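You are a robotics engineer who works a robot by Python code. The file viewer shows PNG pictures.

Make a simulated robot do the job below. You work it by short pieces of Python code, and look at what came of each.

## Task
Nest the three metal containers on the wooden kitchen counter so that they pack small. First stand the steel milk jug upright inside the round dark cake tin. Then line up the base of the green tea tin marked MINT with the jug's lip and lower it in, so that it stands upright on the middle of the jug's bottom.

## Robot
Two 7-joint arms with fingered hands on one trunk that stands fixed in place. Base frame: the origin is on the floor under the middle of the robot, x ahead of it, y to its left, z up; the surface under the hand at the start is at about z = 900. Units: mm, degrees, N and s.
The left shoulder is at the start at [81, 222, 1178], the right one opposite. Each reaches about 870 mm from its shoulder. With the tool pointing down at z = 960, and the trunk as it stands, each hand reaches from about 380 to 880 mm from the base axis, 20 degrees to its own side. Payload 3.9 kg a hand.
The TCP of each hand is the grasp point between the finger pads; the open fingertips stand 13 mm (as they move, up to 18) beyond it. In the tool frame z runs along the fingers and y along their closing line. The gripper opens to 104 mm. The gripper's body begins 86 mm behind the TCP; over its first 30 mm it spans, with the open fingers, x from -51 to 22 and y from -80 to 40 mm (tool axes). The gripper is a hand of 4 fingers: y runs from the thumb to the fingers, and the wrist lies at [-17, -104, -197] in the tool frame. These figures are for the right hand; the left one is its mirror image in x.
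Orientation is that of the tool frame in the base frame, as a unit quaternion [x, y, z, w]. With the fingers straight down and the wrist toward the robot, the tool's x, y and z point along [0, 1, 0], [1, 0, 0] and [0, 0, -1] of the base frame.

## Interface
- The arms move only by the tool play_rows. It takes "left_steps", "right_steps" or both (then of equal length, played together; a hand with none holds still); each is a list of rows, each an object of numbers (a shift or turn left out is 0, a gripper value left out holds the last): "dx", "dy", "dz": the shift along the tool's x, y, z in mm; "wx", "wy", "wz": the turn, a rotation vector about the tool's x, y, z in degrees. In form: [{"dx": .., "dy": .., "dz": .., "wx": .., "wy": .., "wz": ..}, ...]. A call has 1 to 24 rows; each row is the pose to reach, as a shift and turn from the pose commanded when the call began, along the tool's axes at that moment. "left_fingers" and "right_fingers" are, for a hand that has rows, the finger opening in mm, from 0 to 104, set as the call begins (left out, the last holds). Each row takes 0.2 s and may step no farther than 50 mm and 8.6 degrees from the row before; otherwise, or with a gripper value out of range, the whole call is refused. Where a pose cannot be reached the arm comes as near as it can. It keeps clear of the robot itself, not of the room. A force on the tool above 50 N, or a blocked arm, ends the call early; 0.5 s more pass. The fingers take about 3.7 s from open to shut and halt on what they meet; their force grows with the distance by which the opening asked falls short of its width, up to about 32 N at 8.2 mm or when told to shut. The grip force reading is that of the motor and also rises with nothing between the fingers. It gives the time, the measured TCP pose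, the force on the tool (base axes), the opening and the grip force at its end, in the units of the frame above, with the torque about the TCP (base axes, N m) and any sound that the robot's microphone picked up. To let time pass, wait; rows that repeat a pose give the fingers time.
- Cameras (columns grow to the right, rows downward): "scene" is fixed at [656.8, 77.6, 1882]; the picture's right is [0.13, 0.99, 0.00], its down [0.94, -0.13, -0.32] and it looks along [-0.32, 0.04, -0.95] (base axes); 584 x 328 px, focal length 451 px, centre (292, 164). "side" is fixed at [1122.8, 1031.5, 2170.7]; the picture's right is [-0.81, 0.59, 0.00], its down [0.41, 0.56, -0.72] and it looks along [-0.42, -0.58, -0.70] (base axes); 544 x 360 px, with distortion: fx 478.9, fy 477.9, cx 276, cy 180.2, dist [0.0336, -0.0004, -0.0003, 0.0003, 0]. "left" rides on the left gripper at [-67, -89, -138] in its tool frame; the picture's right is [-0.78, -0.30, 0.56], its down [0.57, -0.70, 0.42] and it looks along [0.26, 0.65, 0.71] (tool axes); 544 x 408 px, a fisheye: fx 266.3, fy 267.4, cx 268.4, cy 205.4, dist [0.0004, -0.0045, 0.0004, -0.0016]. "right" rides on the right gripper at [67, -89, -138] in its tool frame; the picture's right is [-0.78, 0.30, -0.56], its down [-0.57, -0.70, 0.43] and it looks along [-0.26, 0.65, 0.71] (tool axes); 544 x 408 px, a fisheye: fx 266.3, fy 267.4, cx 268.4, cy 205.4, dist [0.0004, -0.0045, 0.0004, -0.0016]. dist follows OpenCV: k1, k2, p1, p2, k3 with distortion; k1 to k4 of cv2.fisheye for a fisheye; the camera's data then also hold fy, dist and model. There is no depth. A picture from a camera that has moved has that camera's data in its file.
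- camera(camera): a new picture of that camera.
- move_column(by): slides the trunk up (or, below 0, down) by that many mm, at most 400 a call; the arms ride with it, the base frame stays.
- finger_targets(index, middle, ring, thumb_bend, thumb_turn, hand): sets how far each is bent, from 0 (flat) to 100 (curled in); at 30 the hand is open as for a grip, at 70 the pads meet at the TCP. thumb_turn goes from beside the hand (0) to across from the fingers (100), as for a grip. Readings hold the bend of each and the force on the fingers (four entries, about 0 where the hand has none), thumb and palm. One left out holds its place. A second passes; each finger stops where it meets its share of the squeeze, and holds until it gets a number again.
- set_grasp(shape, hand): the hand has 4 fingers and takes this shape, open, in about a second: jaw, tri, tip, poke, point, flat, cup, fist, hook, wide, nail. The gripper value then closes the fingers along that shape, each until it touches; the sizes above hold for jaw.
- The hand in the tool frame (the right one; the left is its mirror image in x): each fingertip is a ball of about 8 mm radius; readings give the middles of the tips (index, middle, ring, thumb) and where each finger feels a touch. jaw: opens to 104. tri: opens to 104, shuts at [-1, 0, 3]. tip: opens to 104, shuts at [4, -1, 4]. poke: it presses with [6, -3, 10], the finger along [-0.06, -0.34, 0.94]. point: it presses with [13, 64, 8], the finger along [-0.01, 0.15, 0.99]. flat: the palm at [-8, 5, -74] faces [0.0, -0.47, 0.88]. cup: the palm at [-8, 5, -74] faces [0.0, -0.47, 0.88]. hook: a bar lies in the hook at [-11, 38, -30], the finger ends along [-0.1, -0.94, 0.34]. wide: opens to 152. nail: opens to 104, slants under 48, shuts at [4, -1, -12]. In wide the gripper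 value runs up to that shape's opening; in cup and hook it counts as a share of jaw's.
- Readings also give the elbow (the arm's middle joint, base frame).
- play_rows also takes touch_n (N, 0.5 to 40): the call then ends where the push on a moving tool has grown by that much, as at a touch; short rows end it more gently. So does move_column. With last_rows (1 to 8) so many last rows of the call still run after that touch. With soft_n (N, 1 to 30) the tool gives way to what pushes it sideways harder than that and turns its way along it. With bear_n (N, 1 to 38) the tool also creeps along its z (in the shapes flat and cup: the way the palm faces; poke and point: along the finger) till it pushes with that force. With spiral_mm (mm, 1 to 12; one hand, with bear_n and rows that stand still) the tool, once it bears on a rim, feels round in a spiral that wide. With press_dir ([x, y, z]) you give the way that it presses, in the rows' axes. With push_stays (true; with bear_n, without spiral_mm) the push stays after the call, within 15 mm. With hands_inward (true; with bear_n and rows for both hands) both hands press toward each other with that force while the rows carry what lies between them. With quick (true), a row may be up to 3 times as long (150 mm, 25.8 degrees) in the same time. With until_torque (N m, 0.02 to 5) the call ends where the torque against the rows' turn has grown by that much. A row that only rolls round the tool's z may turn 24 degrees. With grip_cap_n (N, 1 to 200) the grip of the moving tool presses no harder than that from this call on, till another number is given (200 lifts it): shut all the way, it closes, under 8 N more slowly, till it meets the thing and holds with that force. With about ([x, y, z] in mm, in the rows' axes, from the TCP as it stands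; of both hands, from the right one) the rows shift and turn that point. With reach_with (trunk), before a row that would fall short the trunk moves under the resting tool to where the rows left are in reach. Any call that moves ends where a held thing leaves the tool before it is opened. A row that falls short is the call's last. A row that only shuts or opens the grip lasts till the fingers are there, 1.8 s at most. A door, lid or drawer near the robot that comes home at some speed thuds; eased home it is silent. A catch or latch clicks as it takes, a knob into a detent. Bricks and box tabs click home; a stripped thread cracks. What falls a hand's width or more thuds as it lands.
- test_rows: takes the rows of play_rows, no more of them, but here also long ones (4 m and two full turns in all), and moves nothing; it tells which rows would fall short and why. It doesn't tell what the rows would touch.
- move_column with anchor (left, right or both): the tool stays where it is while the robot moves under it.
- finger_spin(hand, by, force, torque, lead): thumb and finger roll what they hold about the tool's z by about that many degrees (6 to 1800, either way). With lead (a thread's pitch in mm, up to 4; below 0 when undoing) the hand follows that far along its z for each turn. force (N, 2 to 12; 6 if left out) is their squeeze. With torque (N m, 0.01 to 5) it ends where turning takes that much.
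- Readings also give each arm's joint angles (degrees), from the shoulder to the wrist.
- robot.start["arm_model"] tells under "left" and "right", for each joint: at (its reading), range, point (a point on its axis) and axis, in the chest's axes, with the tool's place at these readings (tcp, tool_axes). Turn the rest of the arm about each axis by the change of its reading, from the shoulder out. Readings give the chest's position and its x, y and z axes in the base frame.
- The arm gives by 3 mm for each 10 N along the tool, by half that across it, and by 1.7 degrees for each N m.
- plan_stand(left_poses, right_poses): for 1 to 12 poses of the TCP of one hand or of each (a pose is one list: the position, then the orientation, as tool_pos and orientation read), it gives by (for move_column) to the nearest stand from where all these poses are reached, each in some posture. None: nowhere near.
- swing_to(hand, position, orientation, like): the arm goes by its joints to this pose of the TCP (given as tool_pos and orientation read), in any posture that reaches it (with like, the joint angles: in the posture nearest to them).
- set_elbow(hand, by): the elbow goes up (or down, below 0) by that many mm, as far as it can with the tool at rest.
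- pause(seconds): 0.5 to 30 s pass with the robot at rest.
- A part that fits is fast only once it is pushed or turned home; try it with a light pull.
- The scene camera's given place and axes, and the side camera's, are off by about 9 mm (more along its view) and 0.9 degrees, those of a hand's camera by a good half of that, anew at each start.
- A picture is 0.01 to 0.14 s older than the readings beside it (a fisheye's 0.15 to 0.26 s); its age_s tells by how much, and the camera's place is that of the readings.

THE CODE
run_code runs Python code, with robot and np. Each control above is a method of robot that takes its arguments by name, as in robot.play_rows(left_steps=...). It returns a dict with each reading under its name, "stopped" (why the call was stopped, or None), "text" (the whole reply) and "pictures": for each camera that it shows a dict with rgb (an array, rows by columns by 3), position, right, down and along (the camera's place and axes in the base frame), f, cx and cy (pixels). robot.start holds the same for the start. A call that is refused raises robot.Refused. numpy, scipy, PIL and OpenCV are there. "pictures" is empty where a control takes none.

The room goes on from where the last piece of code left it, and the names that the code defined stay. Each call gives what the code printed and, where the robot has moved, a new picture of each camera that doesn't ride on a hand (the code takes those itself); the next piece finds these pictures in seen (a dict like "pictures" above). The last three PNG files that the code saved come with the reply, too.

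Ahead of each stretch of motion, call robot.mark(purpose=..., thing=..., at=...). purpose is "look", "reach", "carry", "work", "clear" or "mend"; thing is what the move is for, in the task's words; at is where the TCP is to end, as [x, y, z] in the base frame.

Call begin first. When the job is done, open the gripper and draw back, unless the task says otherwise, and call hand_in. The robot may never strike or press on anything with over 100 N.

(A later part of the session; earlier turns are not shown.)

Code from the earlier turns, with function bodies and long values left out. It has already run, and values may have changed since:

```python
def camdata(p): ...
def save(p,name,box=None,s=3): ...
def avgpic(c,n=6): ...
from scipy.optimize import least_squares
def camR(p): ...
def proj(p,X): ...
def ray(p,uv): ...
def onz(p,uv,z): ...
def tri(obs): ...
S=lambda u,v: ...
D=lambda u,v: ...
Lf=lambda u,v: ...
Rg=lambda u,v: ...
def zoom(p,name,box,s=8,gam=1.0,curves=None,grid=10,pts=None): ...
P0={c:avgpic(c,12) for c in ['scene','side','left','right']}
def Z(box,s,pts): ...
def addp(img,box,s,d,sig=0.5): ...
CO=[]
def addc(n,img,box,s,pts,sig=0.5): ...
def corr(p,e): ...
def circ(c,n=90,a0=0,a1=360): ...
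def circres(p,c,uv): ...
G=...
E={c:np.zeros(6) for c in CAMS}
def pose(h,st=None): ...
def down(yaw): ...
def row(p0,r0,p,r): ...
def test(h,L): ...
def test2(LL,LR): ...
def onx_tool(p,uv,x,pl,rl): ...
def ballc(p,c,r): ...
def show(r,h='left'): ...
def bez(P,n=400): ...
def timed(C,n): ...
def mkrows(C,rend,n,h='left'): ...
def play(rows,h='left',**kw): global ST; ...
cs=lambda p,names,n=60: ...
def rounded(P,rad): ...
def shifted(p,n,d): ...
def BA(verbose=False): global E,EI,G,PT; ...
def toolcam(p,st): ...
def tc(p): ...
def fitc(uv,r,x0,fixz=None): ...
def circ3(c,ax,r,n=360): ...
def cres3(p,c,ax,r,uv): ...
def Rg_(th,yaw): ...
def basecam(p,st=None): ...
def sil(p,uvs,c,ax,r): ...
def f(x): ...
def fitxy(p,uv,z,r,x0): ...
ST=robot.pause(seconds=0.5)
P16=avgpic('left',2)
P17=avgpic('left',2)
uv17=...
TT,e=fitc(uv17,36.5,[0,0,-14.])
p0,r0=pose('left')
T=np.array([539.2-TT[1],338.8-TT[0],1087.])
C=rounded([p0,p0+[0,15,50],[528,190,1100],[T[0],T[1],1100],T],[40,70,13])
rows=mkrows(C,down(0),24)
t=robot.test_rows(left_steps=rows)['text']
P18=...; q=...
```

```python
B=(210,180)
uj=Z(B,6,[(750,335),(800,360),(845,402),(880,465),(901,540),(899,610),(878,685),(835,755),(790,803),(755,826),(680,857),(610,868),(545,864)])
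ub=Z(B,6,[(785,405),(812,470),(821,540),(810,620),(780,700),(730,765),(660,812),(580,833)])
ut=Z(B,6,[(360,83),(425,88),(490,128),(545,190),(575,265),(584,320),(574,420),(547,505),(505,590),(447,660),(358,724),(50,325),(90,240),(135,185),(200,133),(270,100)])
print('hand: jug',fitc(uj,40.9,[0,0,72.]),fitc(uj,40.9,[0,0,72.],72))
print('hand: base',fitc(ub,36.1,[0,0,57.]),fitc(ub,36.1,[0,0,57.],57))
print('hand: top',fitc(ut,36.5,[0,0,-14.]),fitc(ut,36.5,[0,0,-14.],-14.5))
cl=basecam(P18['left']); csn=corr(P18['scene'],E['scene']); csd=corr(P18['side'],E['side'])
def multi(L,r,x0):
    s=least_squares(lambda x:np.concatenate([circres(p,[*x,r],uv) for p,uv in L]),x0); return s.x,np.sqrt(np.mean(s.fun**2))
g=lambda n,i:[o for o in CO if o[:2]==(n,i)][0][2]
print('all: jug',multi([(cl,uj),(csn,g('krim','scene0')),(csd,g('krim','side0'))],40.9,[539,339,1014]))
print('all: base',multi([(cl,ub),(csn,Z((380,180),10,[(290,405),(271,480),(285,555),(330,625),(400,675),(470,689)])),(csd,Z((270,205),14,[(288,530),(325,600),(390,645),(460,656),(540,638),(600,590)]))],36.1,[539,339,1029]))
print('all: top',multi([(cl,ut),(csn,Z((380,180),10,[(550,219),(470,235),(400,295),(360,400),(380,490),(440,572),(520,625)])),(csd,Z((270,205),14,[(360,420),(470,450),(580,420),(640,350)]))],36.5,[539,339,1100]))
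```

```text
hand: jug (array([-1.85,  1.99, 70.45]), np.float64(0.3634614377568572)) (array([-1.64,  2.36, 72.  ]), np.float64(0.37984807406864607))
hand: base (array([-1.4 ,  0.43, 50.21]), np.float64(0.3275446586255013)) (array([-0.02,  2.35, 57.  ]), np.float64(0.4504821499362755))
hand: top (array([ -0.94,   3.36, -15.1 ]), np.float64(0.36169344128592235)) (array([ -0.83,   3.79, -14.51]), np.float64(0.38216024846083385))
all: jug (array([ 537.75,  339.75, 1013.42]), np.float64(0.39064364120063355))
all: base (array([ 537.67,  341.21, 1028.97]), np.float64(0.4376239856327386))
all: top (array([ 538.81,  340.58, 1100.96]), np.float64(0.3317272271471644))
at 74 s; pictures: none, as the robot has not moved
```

```python
zs=[3,7,11,14,17,21,26,31,36,41,46,50,53,55,56.5]
rows=[dict(dx=-1.4*min(1,z/7),dy=-0.5*min(1,z/7),dz=z) for z in zs]
robot.mark(purpose='carry',thing='green tea tin marked MINT',at=[534.6,340,1030])
r=play(rows,touch_n=2.5)
P19={c:avgpic(c,3) for c in ['left','scene','side']}; ST19=ST
pl,rl=pose('left'); kt=rl.inv().apply(np.array([537.75,339.75,1013.6])-pl); print('jug rim in tool',kt)
q=tc(P19['left']); zoom(q,'a.png',(200,170,380,350),6,0.6,[proj(q,circ([*TT,36.5],60)),proj(q,circ([*kt,40.9],60))],grid=10)
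p=corr(P19['scene'],E['scene']); zoom(p,'b.png',(380,180,480,275),10,0.6,cs(p,['krim']),grid=10)
p=corr(P19['side'],E['side']); zoom(p,'c.png',(270,205,335,275),14,0.6,cs(p,['krim']),grid=10)
```

```text
stopped None t 77.7
  tool_pos [534.0, 339.6, 1030.9]
  orientation [0.707, 0.707, -0.001, -0.001]
  wrist_force [0.2, 0.5, -0.5]
  wrist_torque [0.05, 0.02, 0.01]
  grip_width 66.0
  gripper_force 12.7
  bend [41.0, 45.0, 100.0, 47.0, 100.0]
  finger forces [2.1, 9.0, 0.1, 0.0, 10.8, 0.1]
  fingertips [[-10.8, 44.8, 5.0], [11.4, 41.1, 3.4], [29.8, -4.0, -64.2], [-0.8, -37.7, 3.1]]
  joint angles [11.9, 67.9, 1.2, 127.0, 56.9, -83.8, 37.0]
 | left_shape: tri
 | left_touch: [[-10.5, 37.8, 5.3], [8.3, 35.8, 4.7], -, [-0.4, -32.2, 3.3]]
 | left joints allow a turn about the tool's z of: [210.0, -130.0]
jug rim in tool [ 0.15  3.8  17.29]
at 78 s; pictures: scene, side, a.png, b.png, c.png
```

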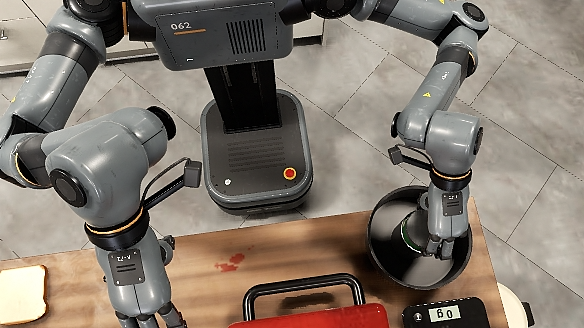

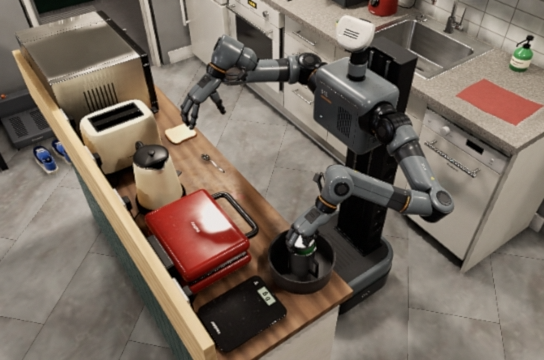

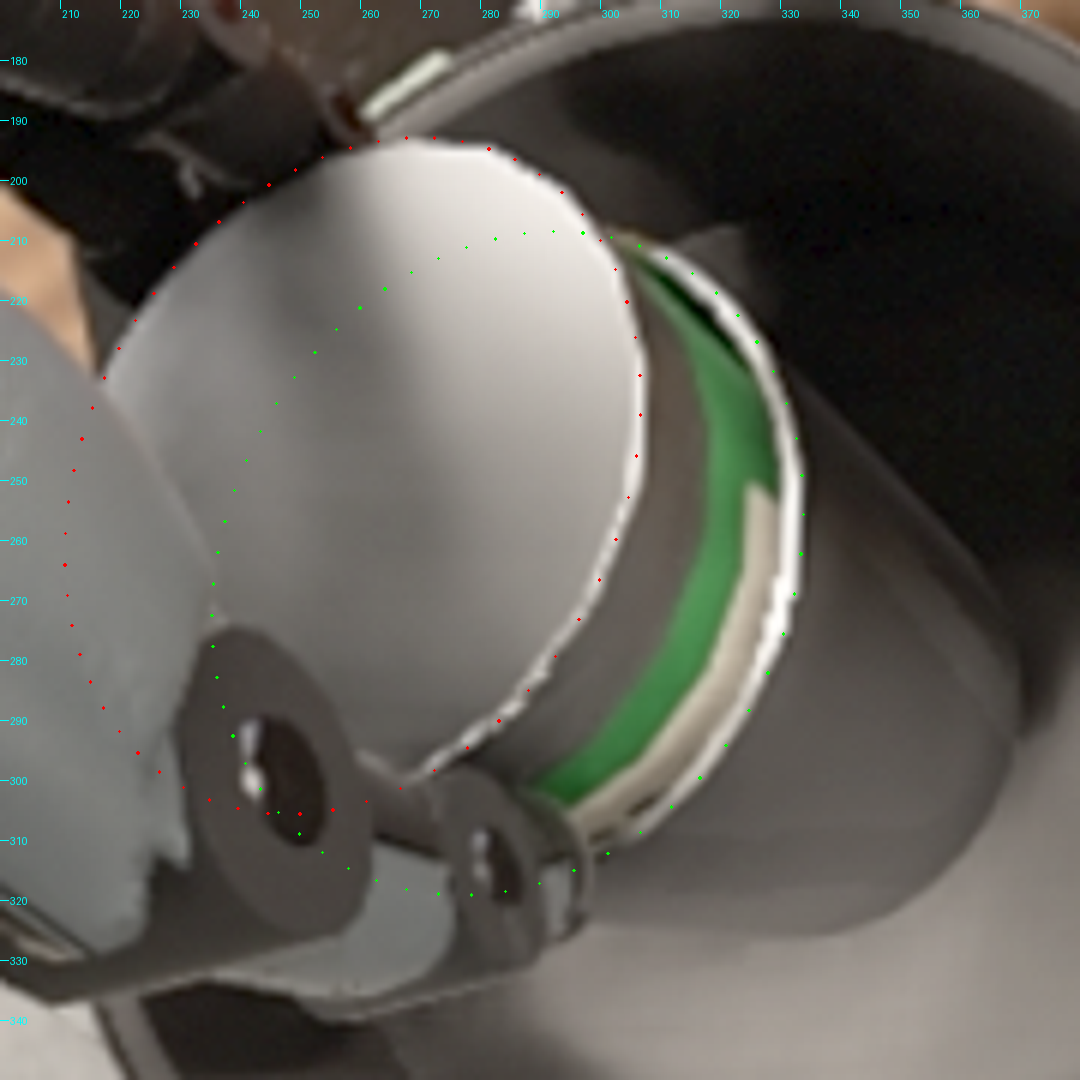

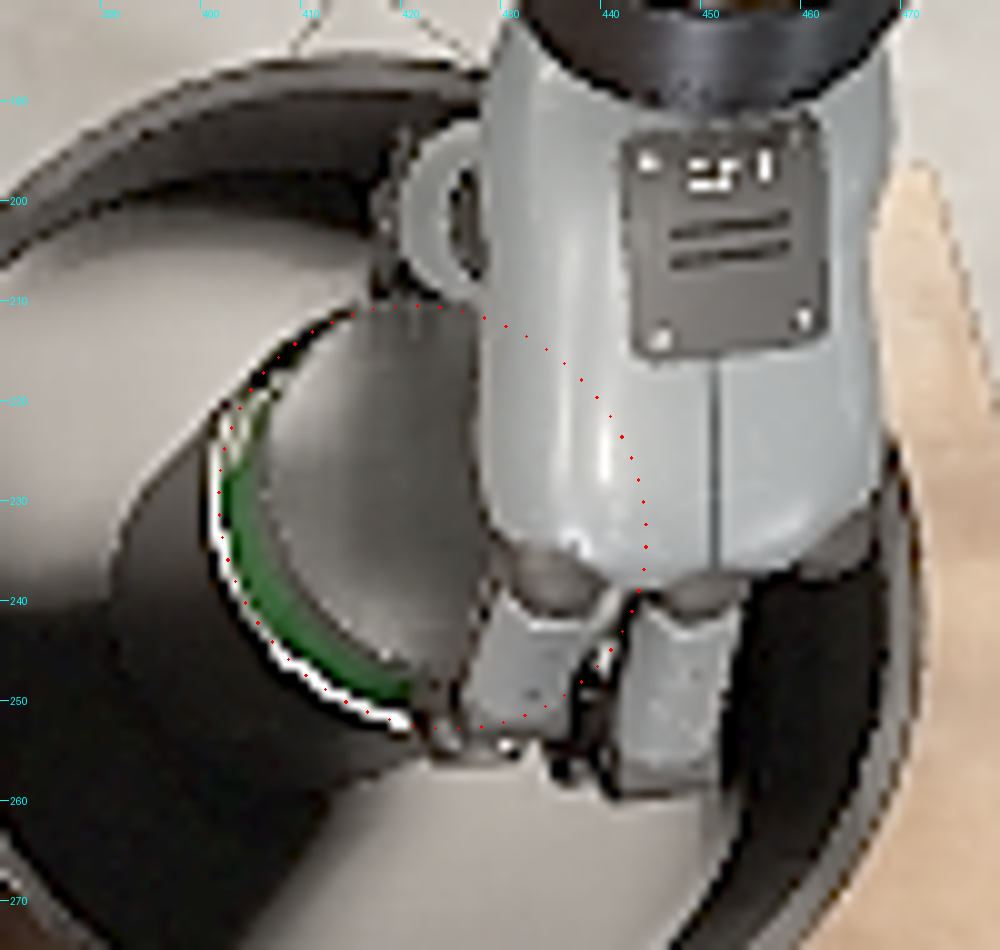

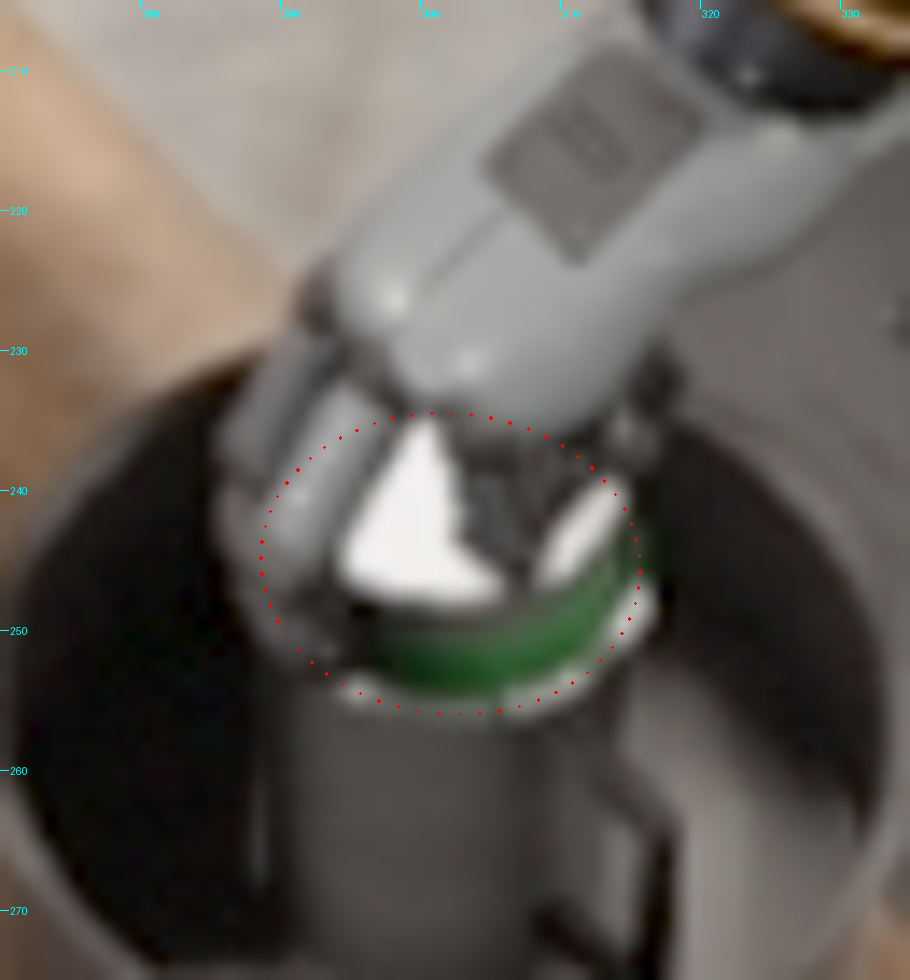

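```python
r=play([dict(dz=1.0,dx=0.2,dy=0.2),dict(dz=1.8,dx=0.4,dy=0.3),dict(dz=2.4,dx=0.5,dy=0.4)],touch_n=2.0,grip_cap_n=4)
P20=avgpic('left',2)
pl,rl=pose('left'); kt=rl.inv().apply(np.array([537.75,339.75,1013.6])-pl); print('jug rim in tool',kt)
q=tc(P20); zoom(q,'a.png',(200,170,380,350),6,0.6,[proj(q,circ([*TT,36.5],60)),proj(q,circ([*kt,40.9],60))],grid=10)
```

```text
stopped None t 78.8
  tool_pos [535.0, 338.8, 1028.5]
  orientation [0.707, 0.707, -0.001, -0.001]
  wrist_force [-0.1, 0.1, -1.7]
  wrist_torque [-0.01, -0.01, -0.05]
  grip_width 68.0
  gripper_force 4.2
  bend [40.0, 44.0, 100.0, 47.0, 99.0]
  finger forces [0.1, 3.8, 0.0, 0.1, 3.7, 0.0]
  fingertips [[-10.9, 45.9, 5.2], [11.4, 41.1, 3.4], [30.6, -5.2, -63.2], [-1.6, -39.5, 2.4]]
  joint angles [11.6, 67.8, 1.2, 127.0, 56.7, -83.5, 36.9]
 | left_shape: tri
 | left_touch: [-, [7.5, 35.8, 3.3], -, [-2.4, -32.3, 2.8]]
 | left joints allow a turn about the tool's z of: [210.0, -130.0]
jug rim in tool [ 0.95  2.79 14.89]
at 79 s; pictures: scene, side, a.png
```

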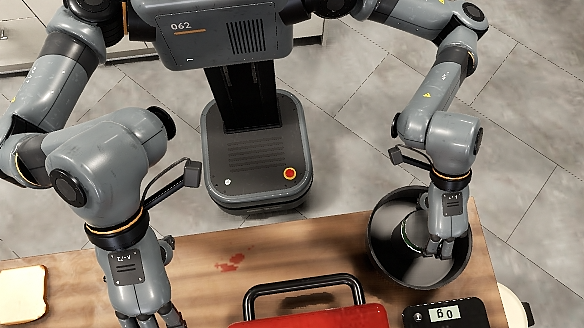

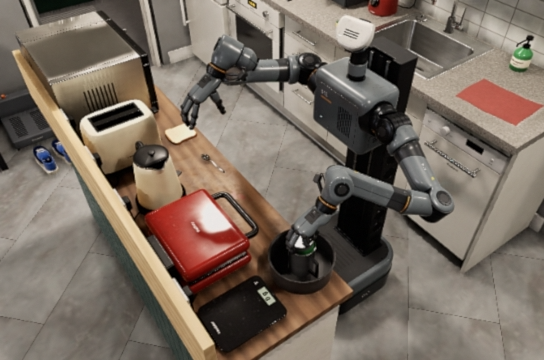

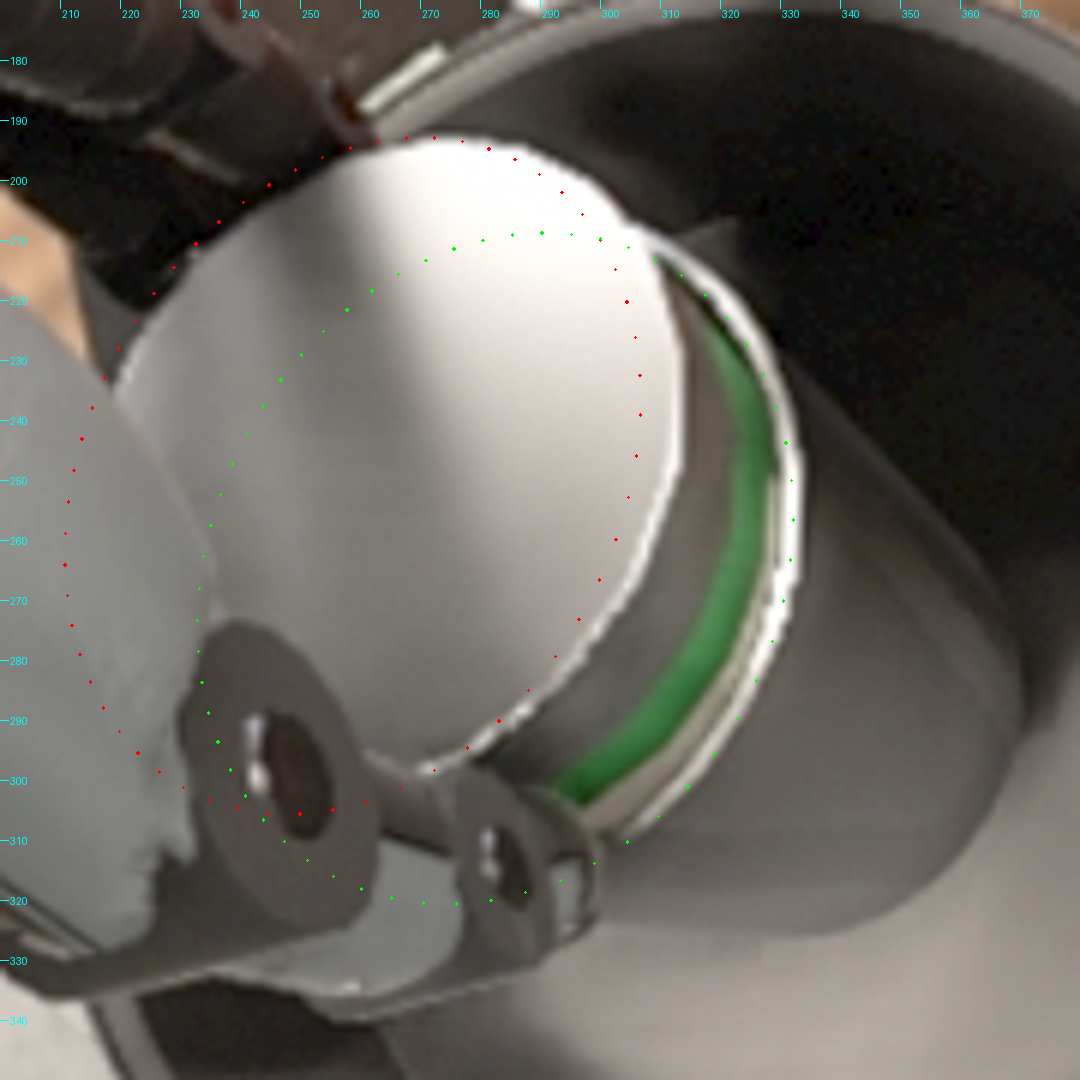

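```python
robot.mark(purpose='clear',thing='green tea tin marked MINT',at=[535,339,1028.5])
r=play([{}],left_fingers=90)
P21={c:avgpic(c,2) for c in ['left','scene']}
pl,rl=pose('left'); kt=rl.inv().apply(np.array([537.75,339.75,1013.6])-pl)
q=tc(P21['left']); zoom(q,'a.png',(200,170,380,350),6,0.6,[proj(q,circ([*(kt+[0,0,31]),36.5],60)),proj(q,circ([*kt,40.9],60))],grid=10)
```

```text
stopped None t 80.3
  tool_pos [535.2, 338.9, 1028.3]
  orientation [0.707, 0.707, -0.001, -0.001]
  wrist_force [-0.9, 0.2, -0.9]
  wrist_torque [-0.01, 0.02, 0.0]
  grip_width 92.4
  gripper_force 0.0
  bend [35.0, 35.0, 95.0, 34.0, 98.0]
  finger forces [0.0, 0.0, 0.0, 0.0, 0.1, 0.0]
  fingertips [[-12.3, 52.3, 4.7], [11.2, 53.4, 4.2], [30.7, -6.4, -54.1], [0.0, -53.6, 3.1]]
  joint angles [11.6, 67.8, 1.1, 126.8, 56.7, -83.5, 36.8]
 | left_mean force: [0.1, -0.2, -0.36]
 | left_shape: tri
 | left joints allow a turn about the tool's z of: [210.0, -130.0]
at 80 s; pictures: scene, side, a.png
```

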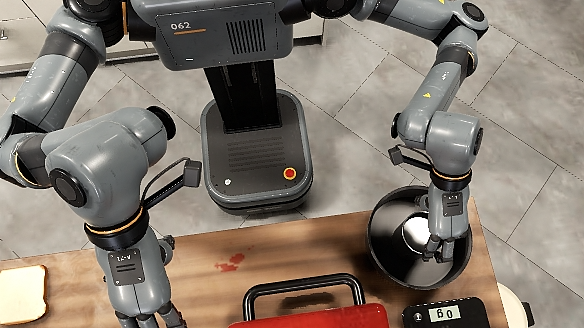

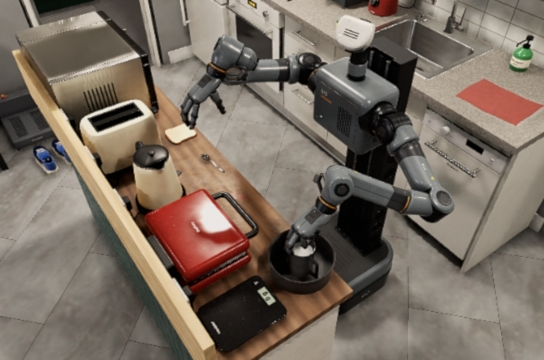

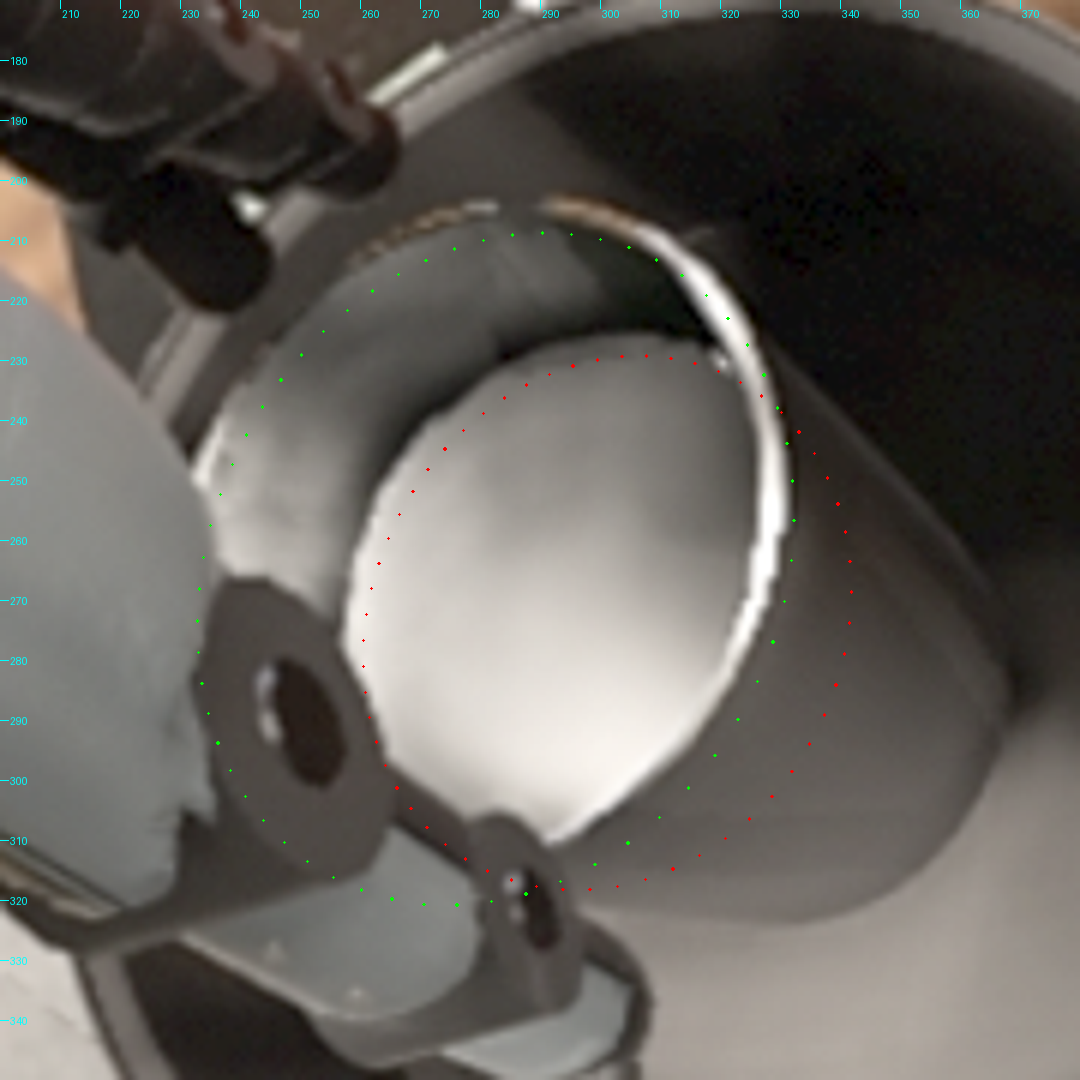

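```python
robot.mark(purpose='clear',thing='green tea tin marked MINT',at=[500,350,1180])
ST21=ST
p0,r0=pose('left')
r=play(mkrows(bez([p0,p0+[0,0,80],[500,350,1180]]),down(0),8),left_fingers=104)
P22={c:avgpic(c,4) for c in ['left','scene','side','right']}
zoom(P22['left'],'a.png',(270,190,450,380),6,0.6)
zoom(P22['scene'],'b.png',(385,195,465,270),13,0.7)
zoom(P22['side'],'c.png',(275,220,335,280),16,0.7)
```

```text
stopped None t 82.4
  tool_pos [500.3, 352.1, 1181.0]
  orientation [0.707, 0.707, -0.001, -0.001]
  wrist_force [0.5, -0.3, 0.1]
  wrist_torque [-0.02, 0.0, 0.01]
  grip_width 103.1
  gripper_force 0.0
  bend [31.0, 30.0, 95.0, 30.0, 98.0]
  finger forces [0.1, 0.0, 0.1, 0.0, 0.0, 0.0]
  fingertips [[-11.8, 56.5, 3.3], [10.6, 60.0, 3.0], [30.7, -6.4, -54.1], [0.3, -60.2, 1.3]]
  joint angles [26.4, 75.4, 13.2, 124.0, 75.9, -100.6, 36.5]
 | left_shape: tri
 | left joints allow a turn about the tool's z of: [110.0, -60.0]
at 82 s; pictures: scene, side, a.png, b.png, c.png
```

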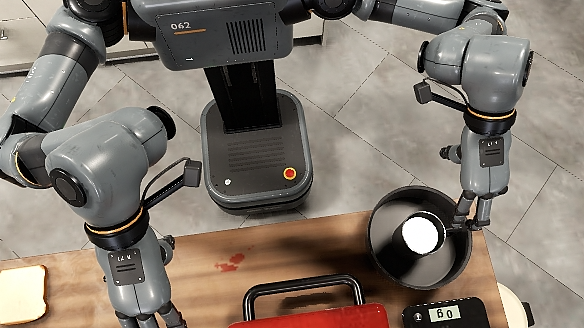

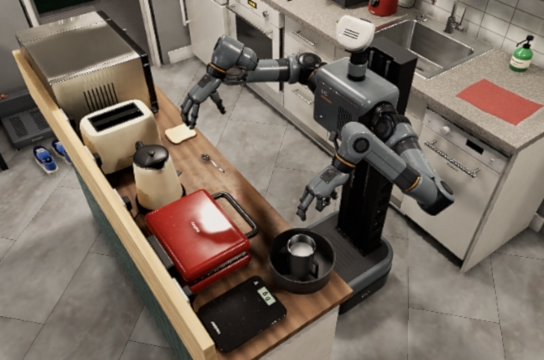

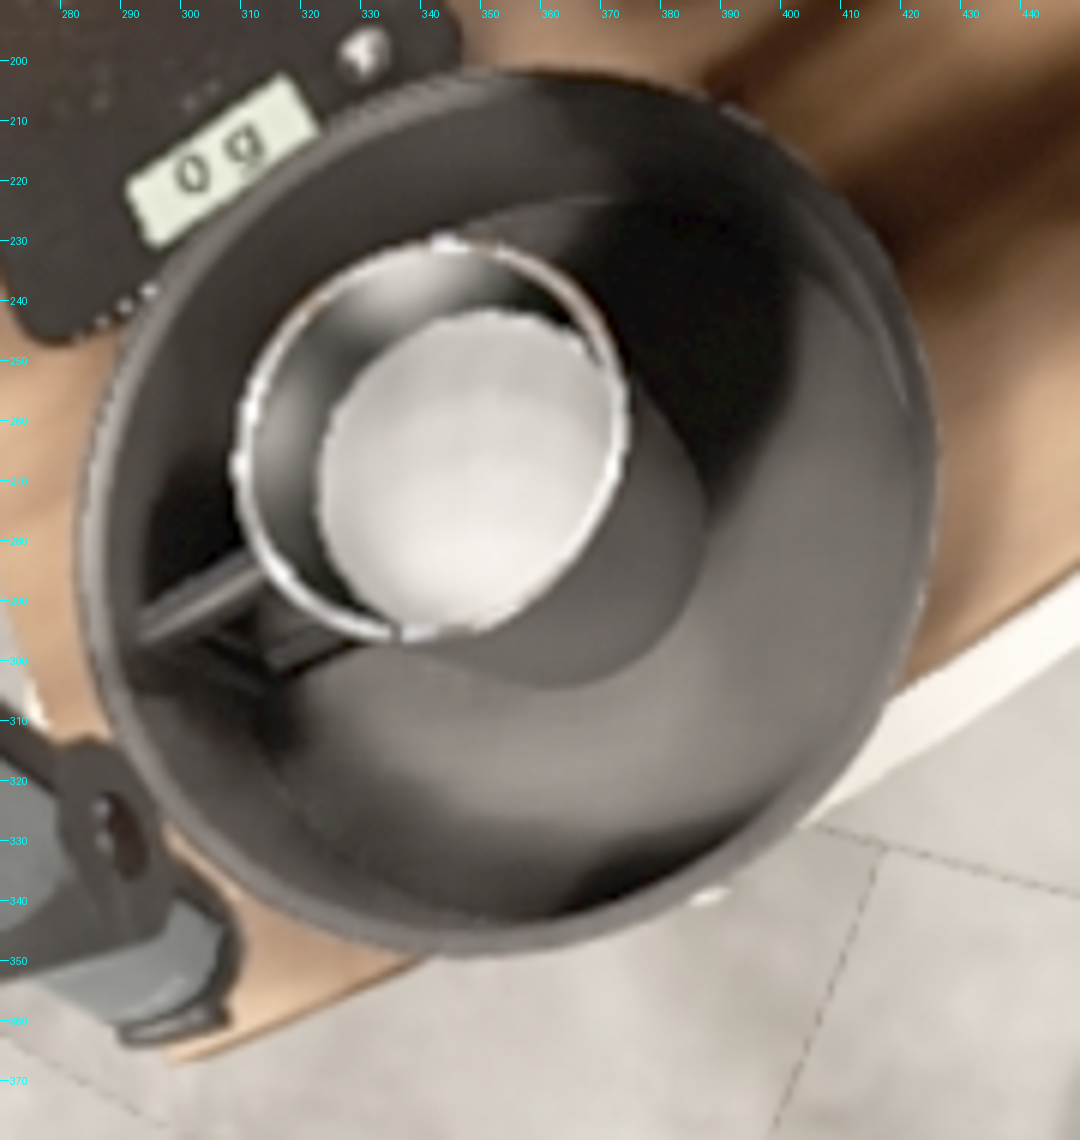

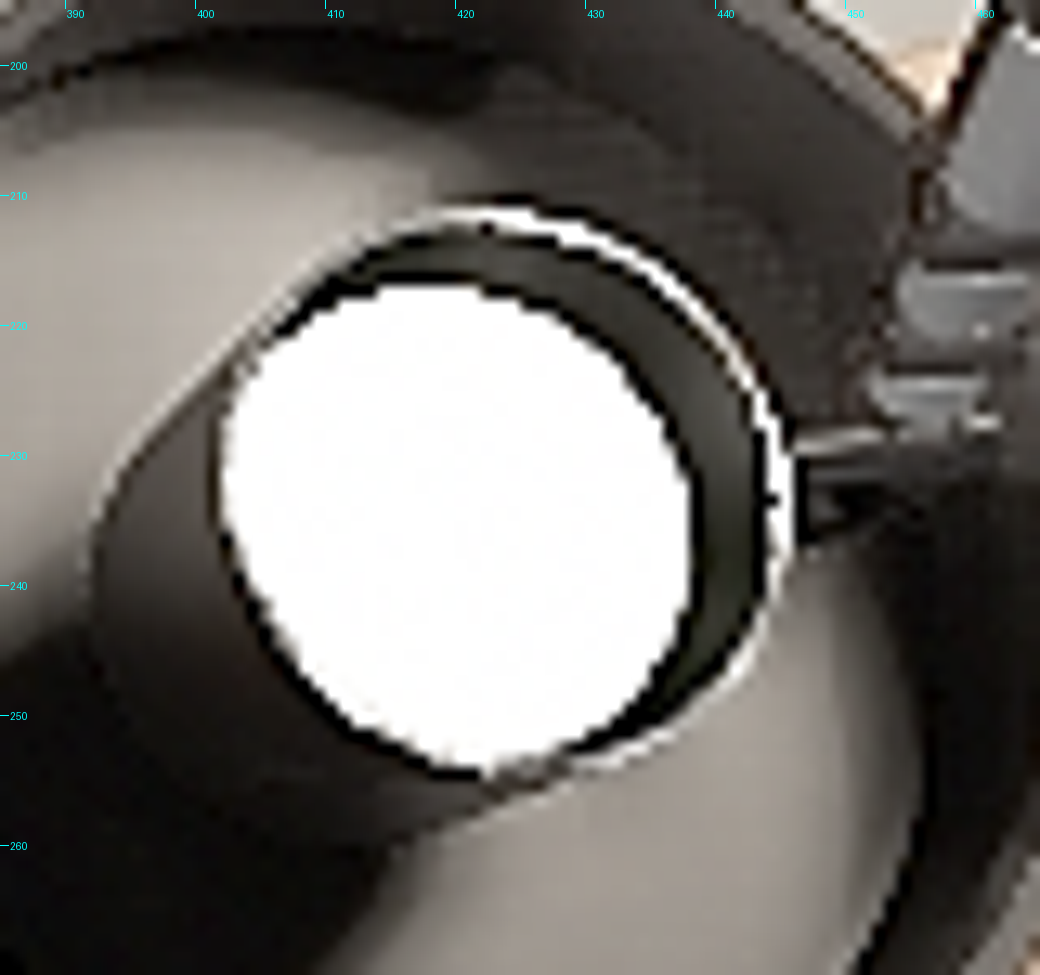

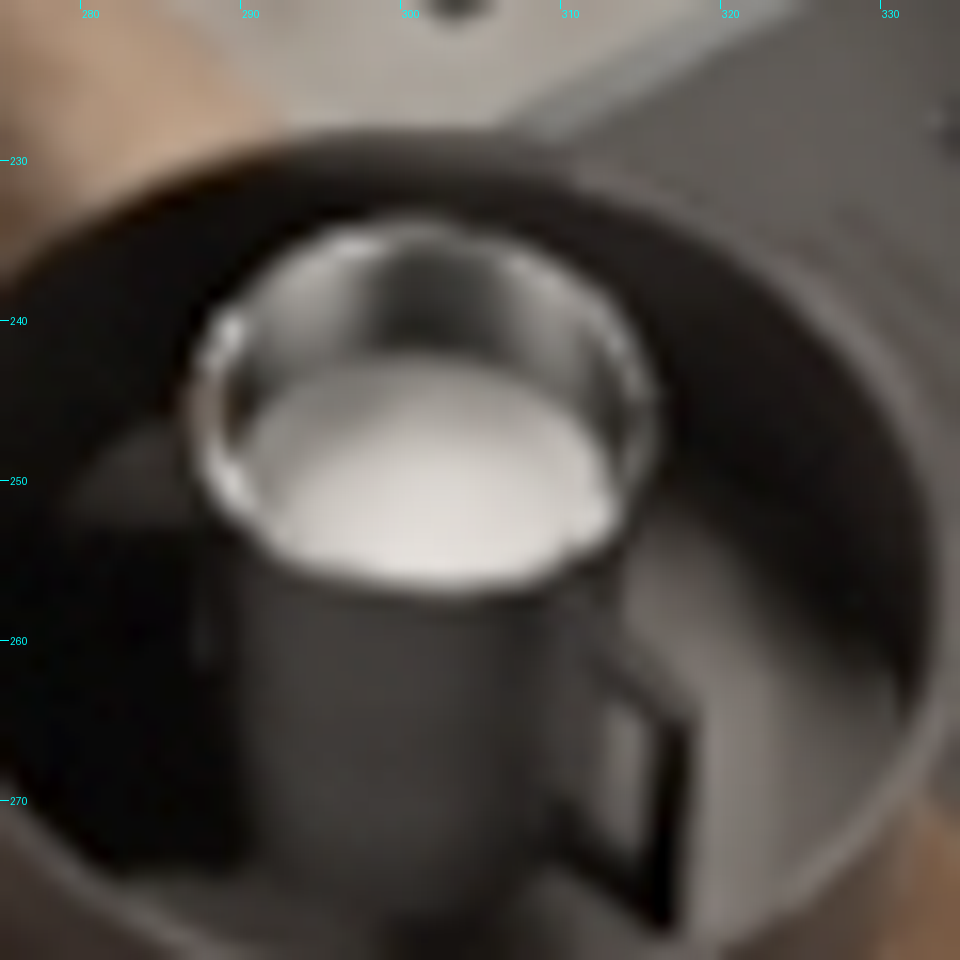

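```python
cl=basecam(P22['left']); c21=basecam(P21['left'],ST21); csn=corr(P22['scene'],E['scene']); csd=corr(P22['side'],E['side'])
J=[(cl,Z((270,190),6,[(447,243),(540,272),(600,335),(622,420),(585,530),(510,613),(410,633),(290,580),(240,462),(252,405),(305,310)])),
   (csn,Z((385,195),13,[(490,214),(580,236),(690,305),(755,390),(781,490),(740,660),(640,745),(350,250)])),
   (csd,Z((275,220),16,[(355,245),(540,277),(620,355),(640,420),(230,328),(205,410),(230,485)])),
   (c21,Z((200,170),6,[(480,207),(570,208),(650,237),(710,290),(755,375),(772,480),(757,590),(380,248),(205,470)]))]
Tt=[(cl,Z((270,190),6,[(490,308),(560,327),(420,326),(360,372),(325,440),(319,500),(340,575),(375,618)])),
   (csn,Z((385,195),13,[(420,286),(510,298),(600,357),(665,440),(693,530),(680,625),(630,705),(330,305)])),
   (csd,Z((275,220),16,[(420,353),(520,378),(590,445),(290,392)])),
   (c21,Z((200,170),6,[(620,334),(690,342),(540,350),(470,390),(410,450),(365,530),(344,630)]))]
j,e1=multi(J,40.9,[540,340,1014]); t_,e2=multi(Tt,36.5,[540,340,984]); print('jug',j,e1,'tin top',t_,e2,'offset',t_-j)
for nm,L,r_,x0 in [('jug',J,40.9,j),('tin',Tt,36.5,t_)]:
    s=least_squares(lambda x:np.concatenate([cres3(p,x[:3],[x[3]/57.3,x[4]/57.3,1],r_,uv) for p,uv in L]),[*x0,0.1,0.1]); print(nm,'lean deg',s.x)
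save(np.vstack([np.hstack([P0['side']['rgb'],P22['side']['rgb']]),np.hstack([P0['right']['rgb'],P22['right']['rgb']])]),'a.png',None,1.5)
```

```text
jug [ 541.32  339.88 1015.75] 0.4168300178743944 tin top [540.93 340.42 985.02] 0.5042288540945 offset [ -0.39   0.54 -30.73]
jug lean deg [ 541.32  340.   1015.41   -1.02    0.38]
tin lean deg [541.14 340.81 985.41   1.     1.7 ]
at 82 s; pictures: a.png
```

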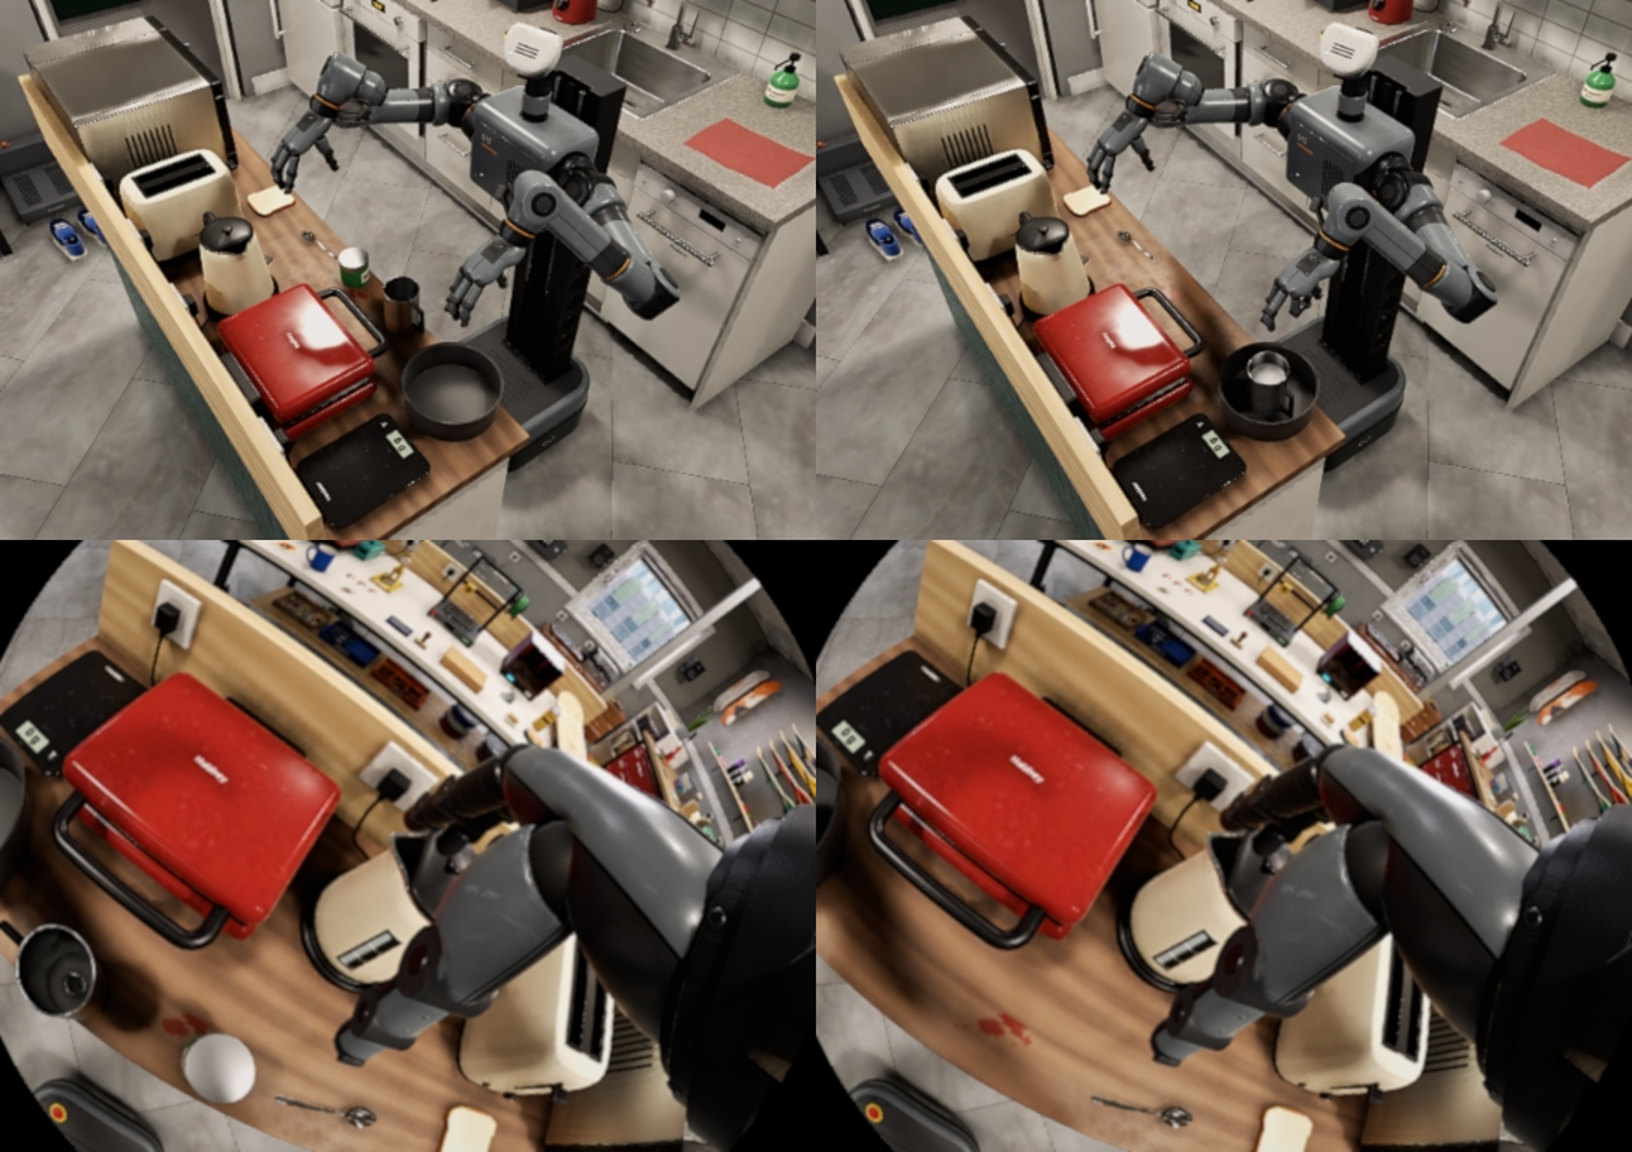

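Request:
hand_in()

```text
Handed in.
```

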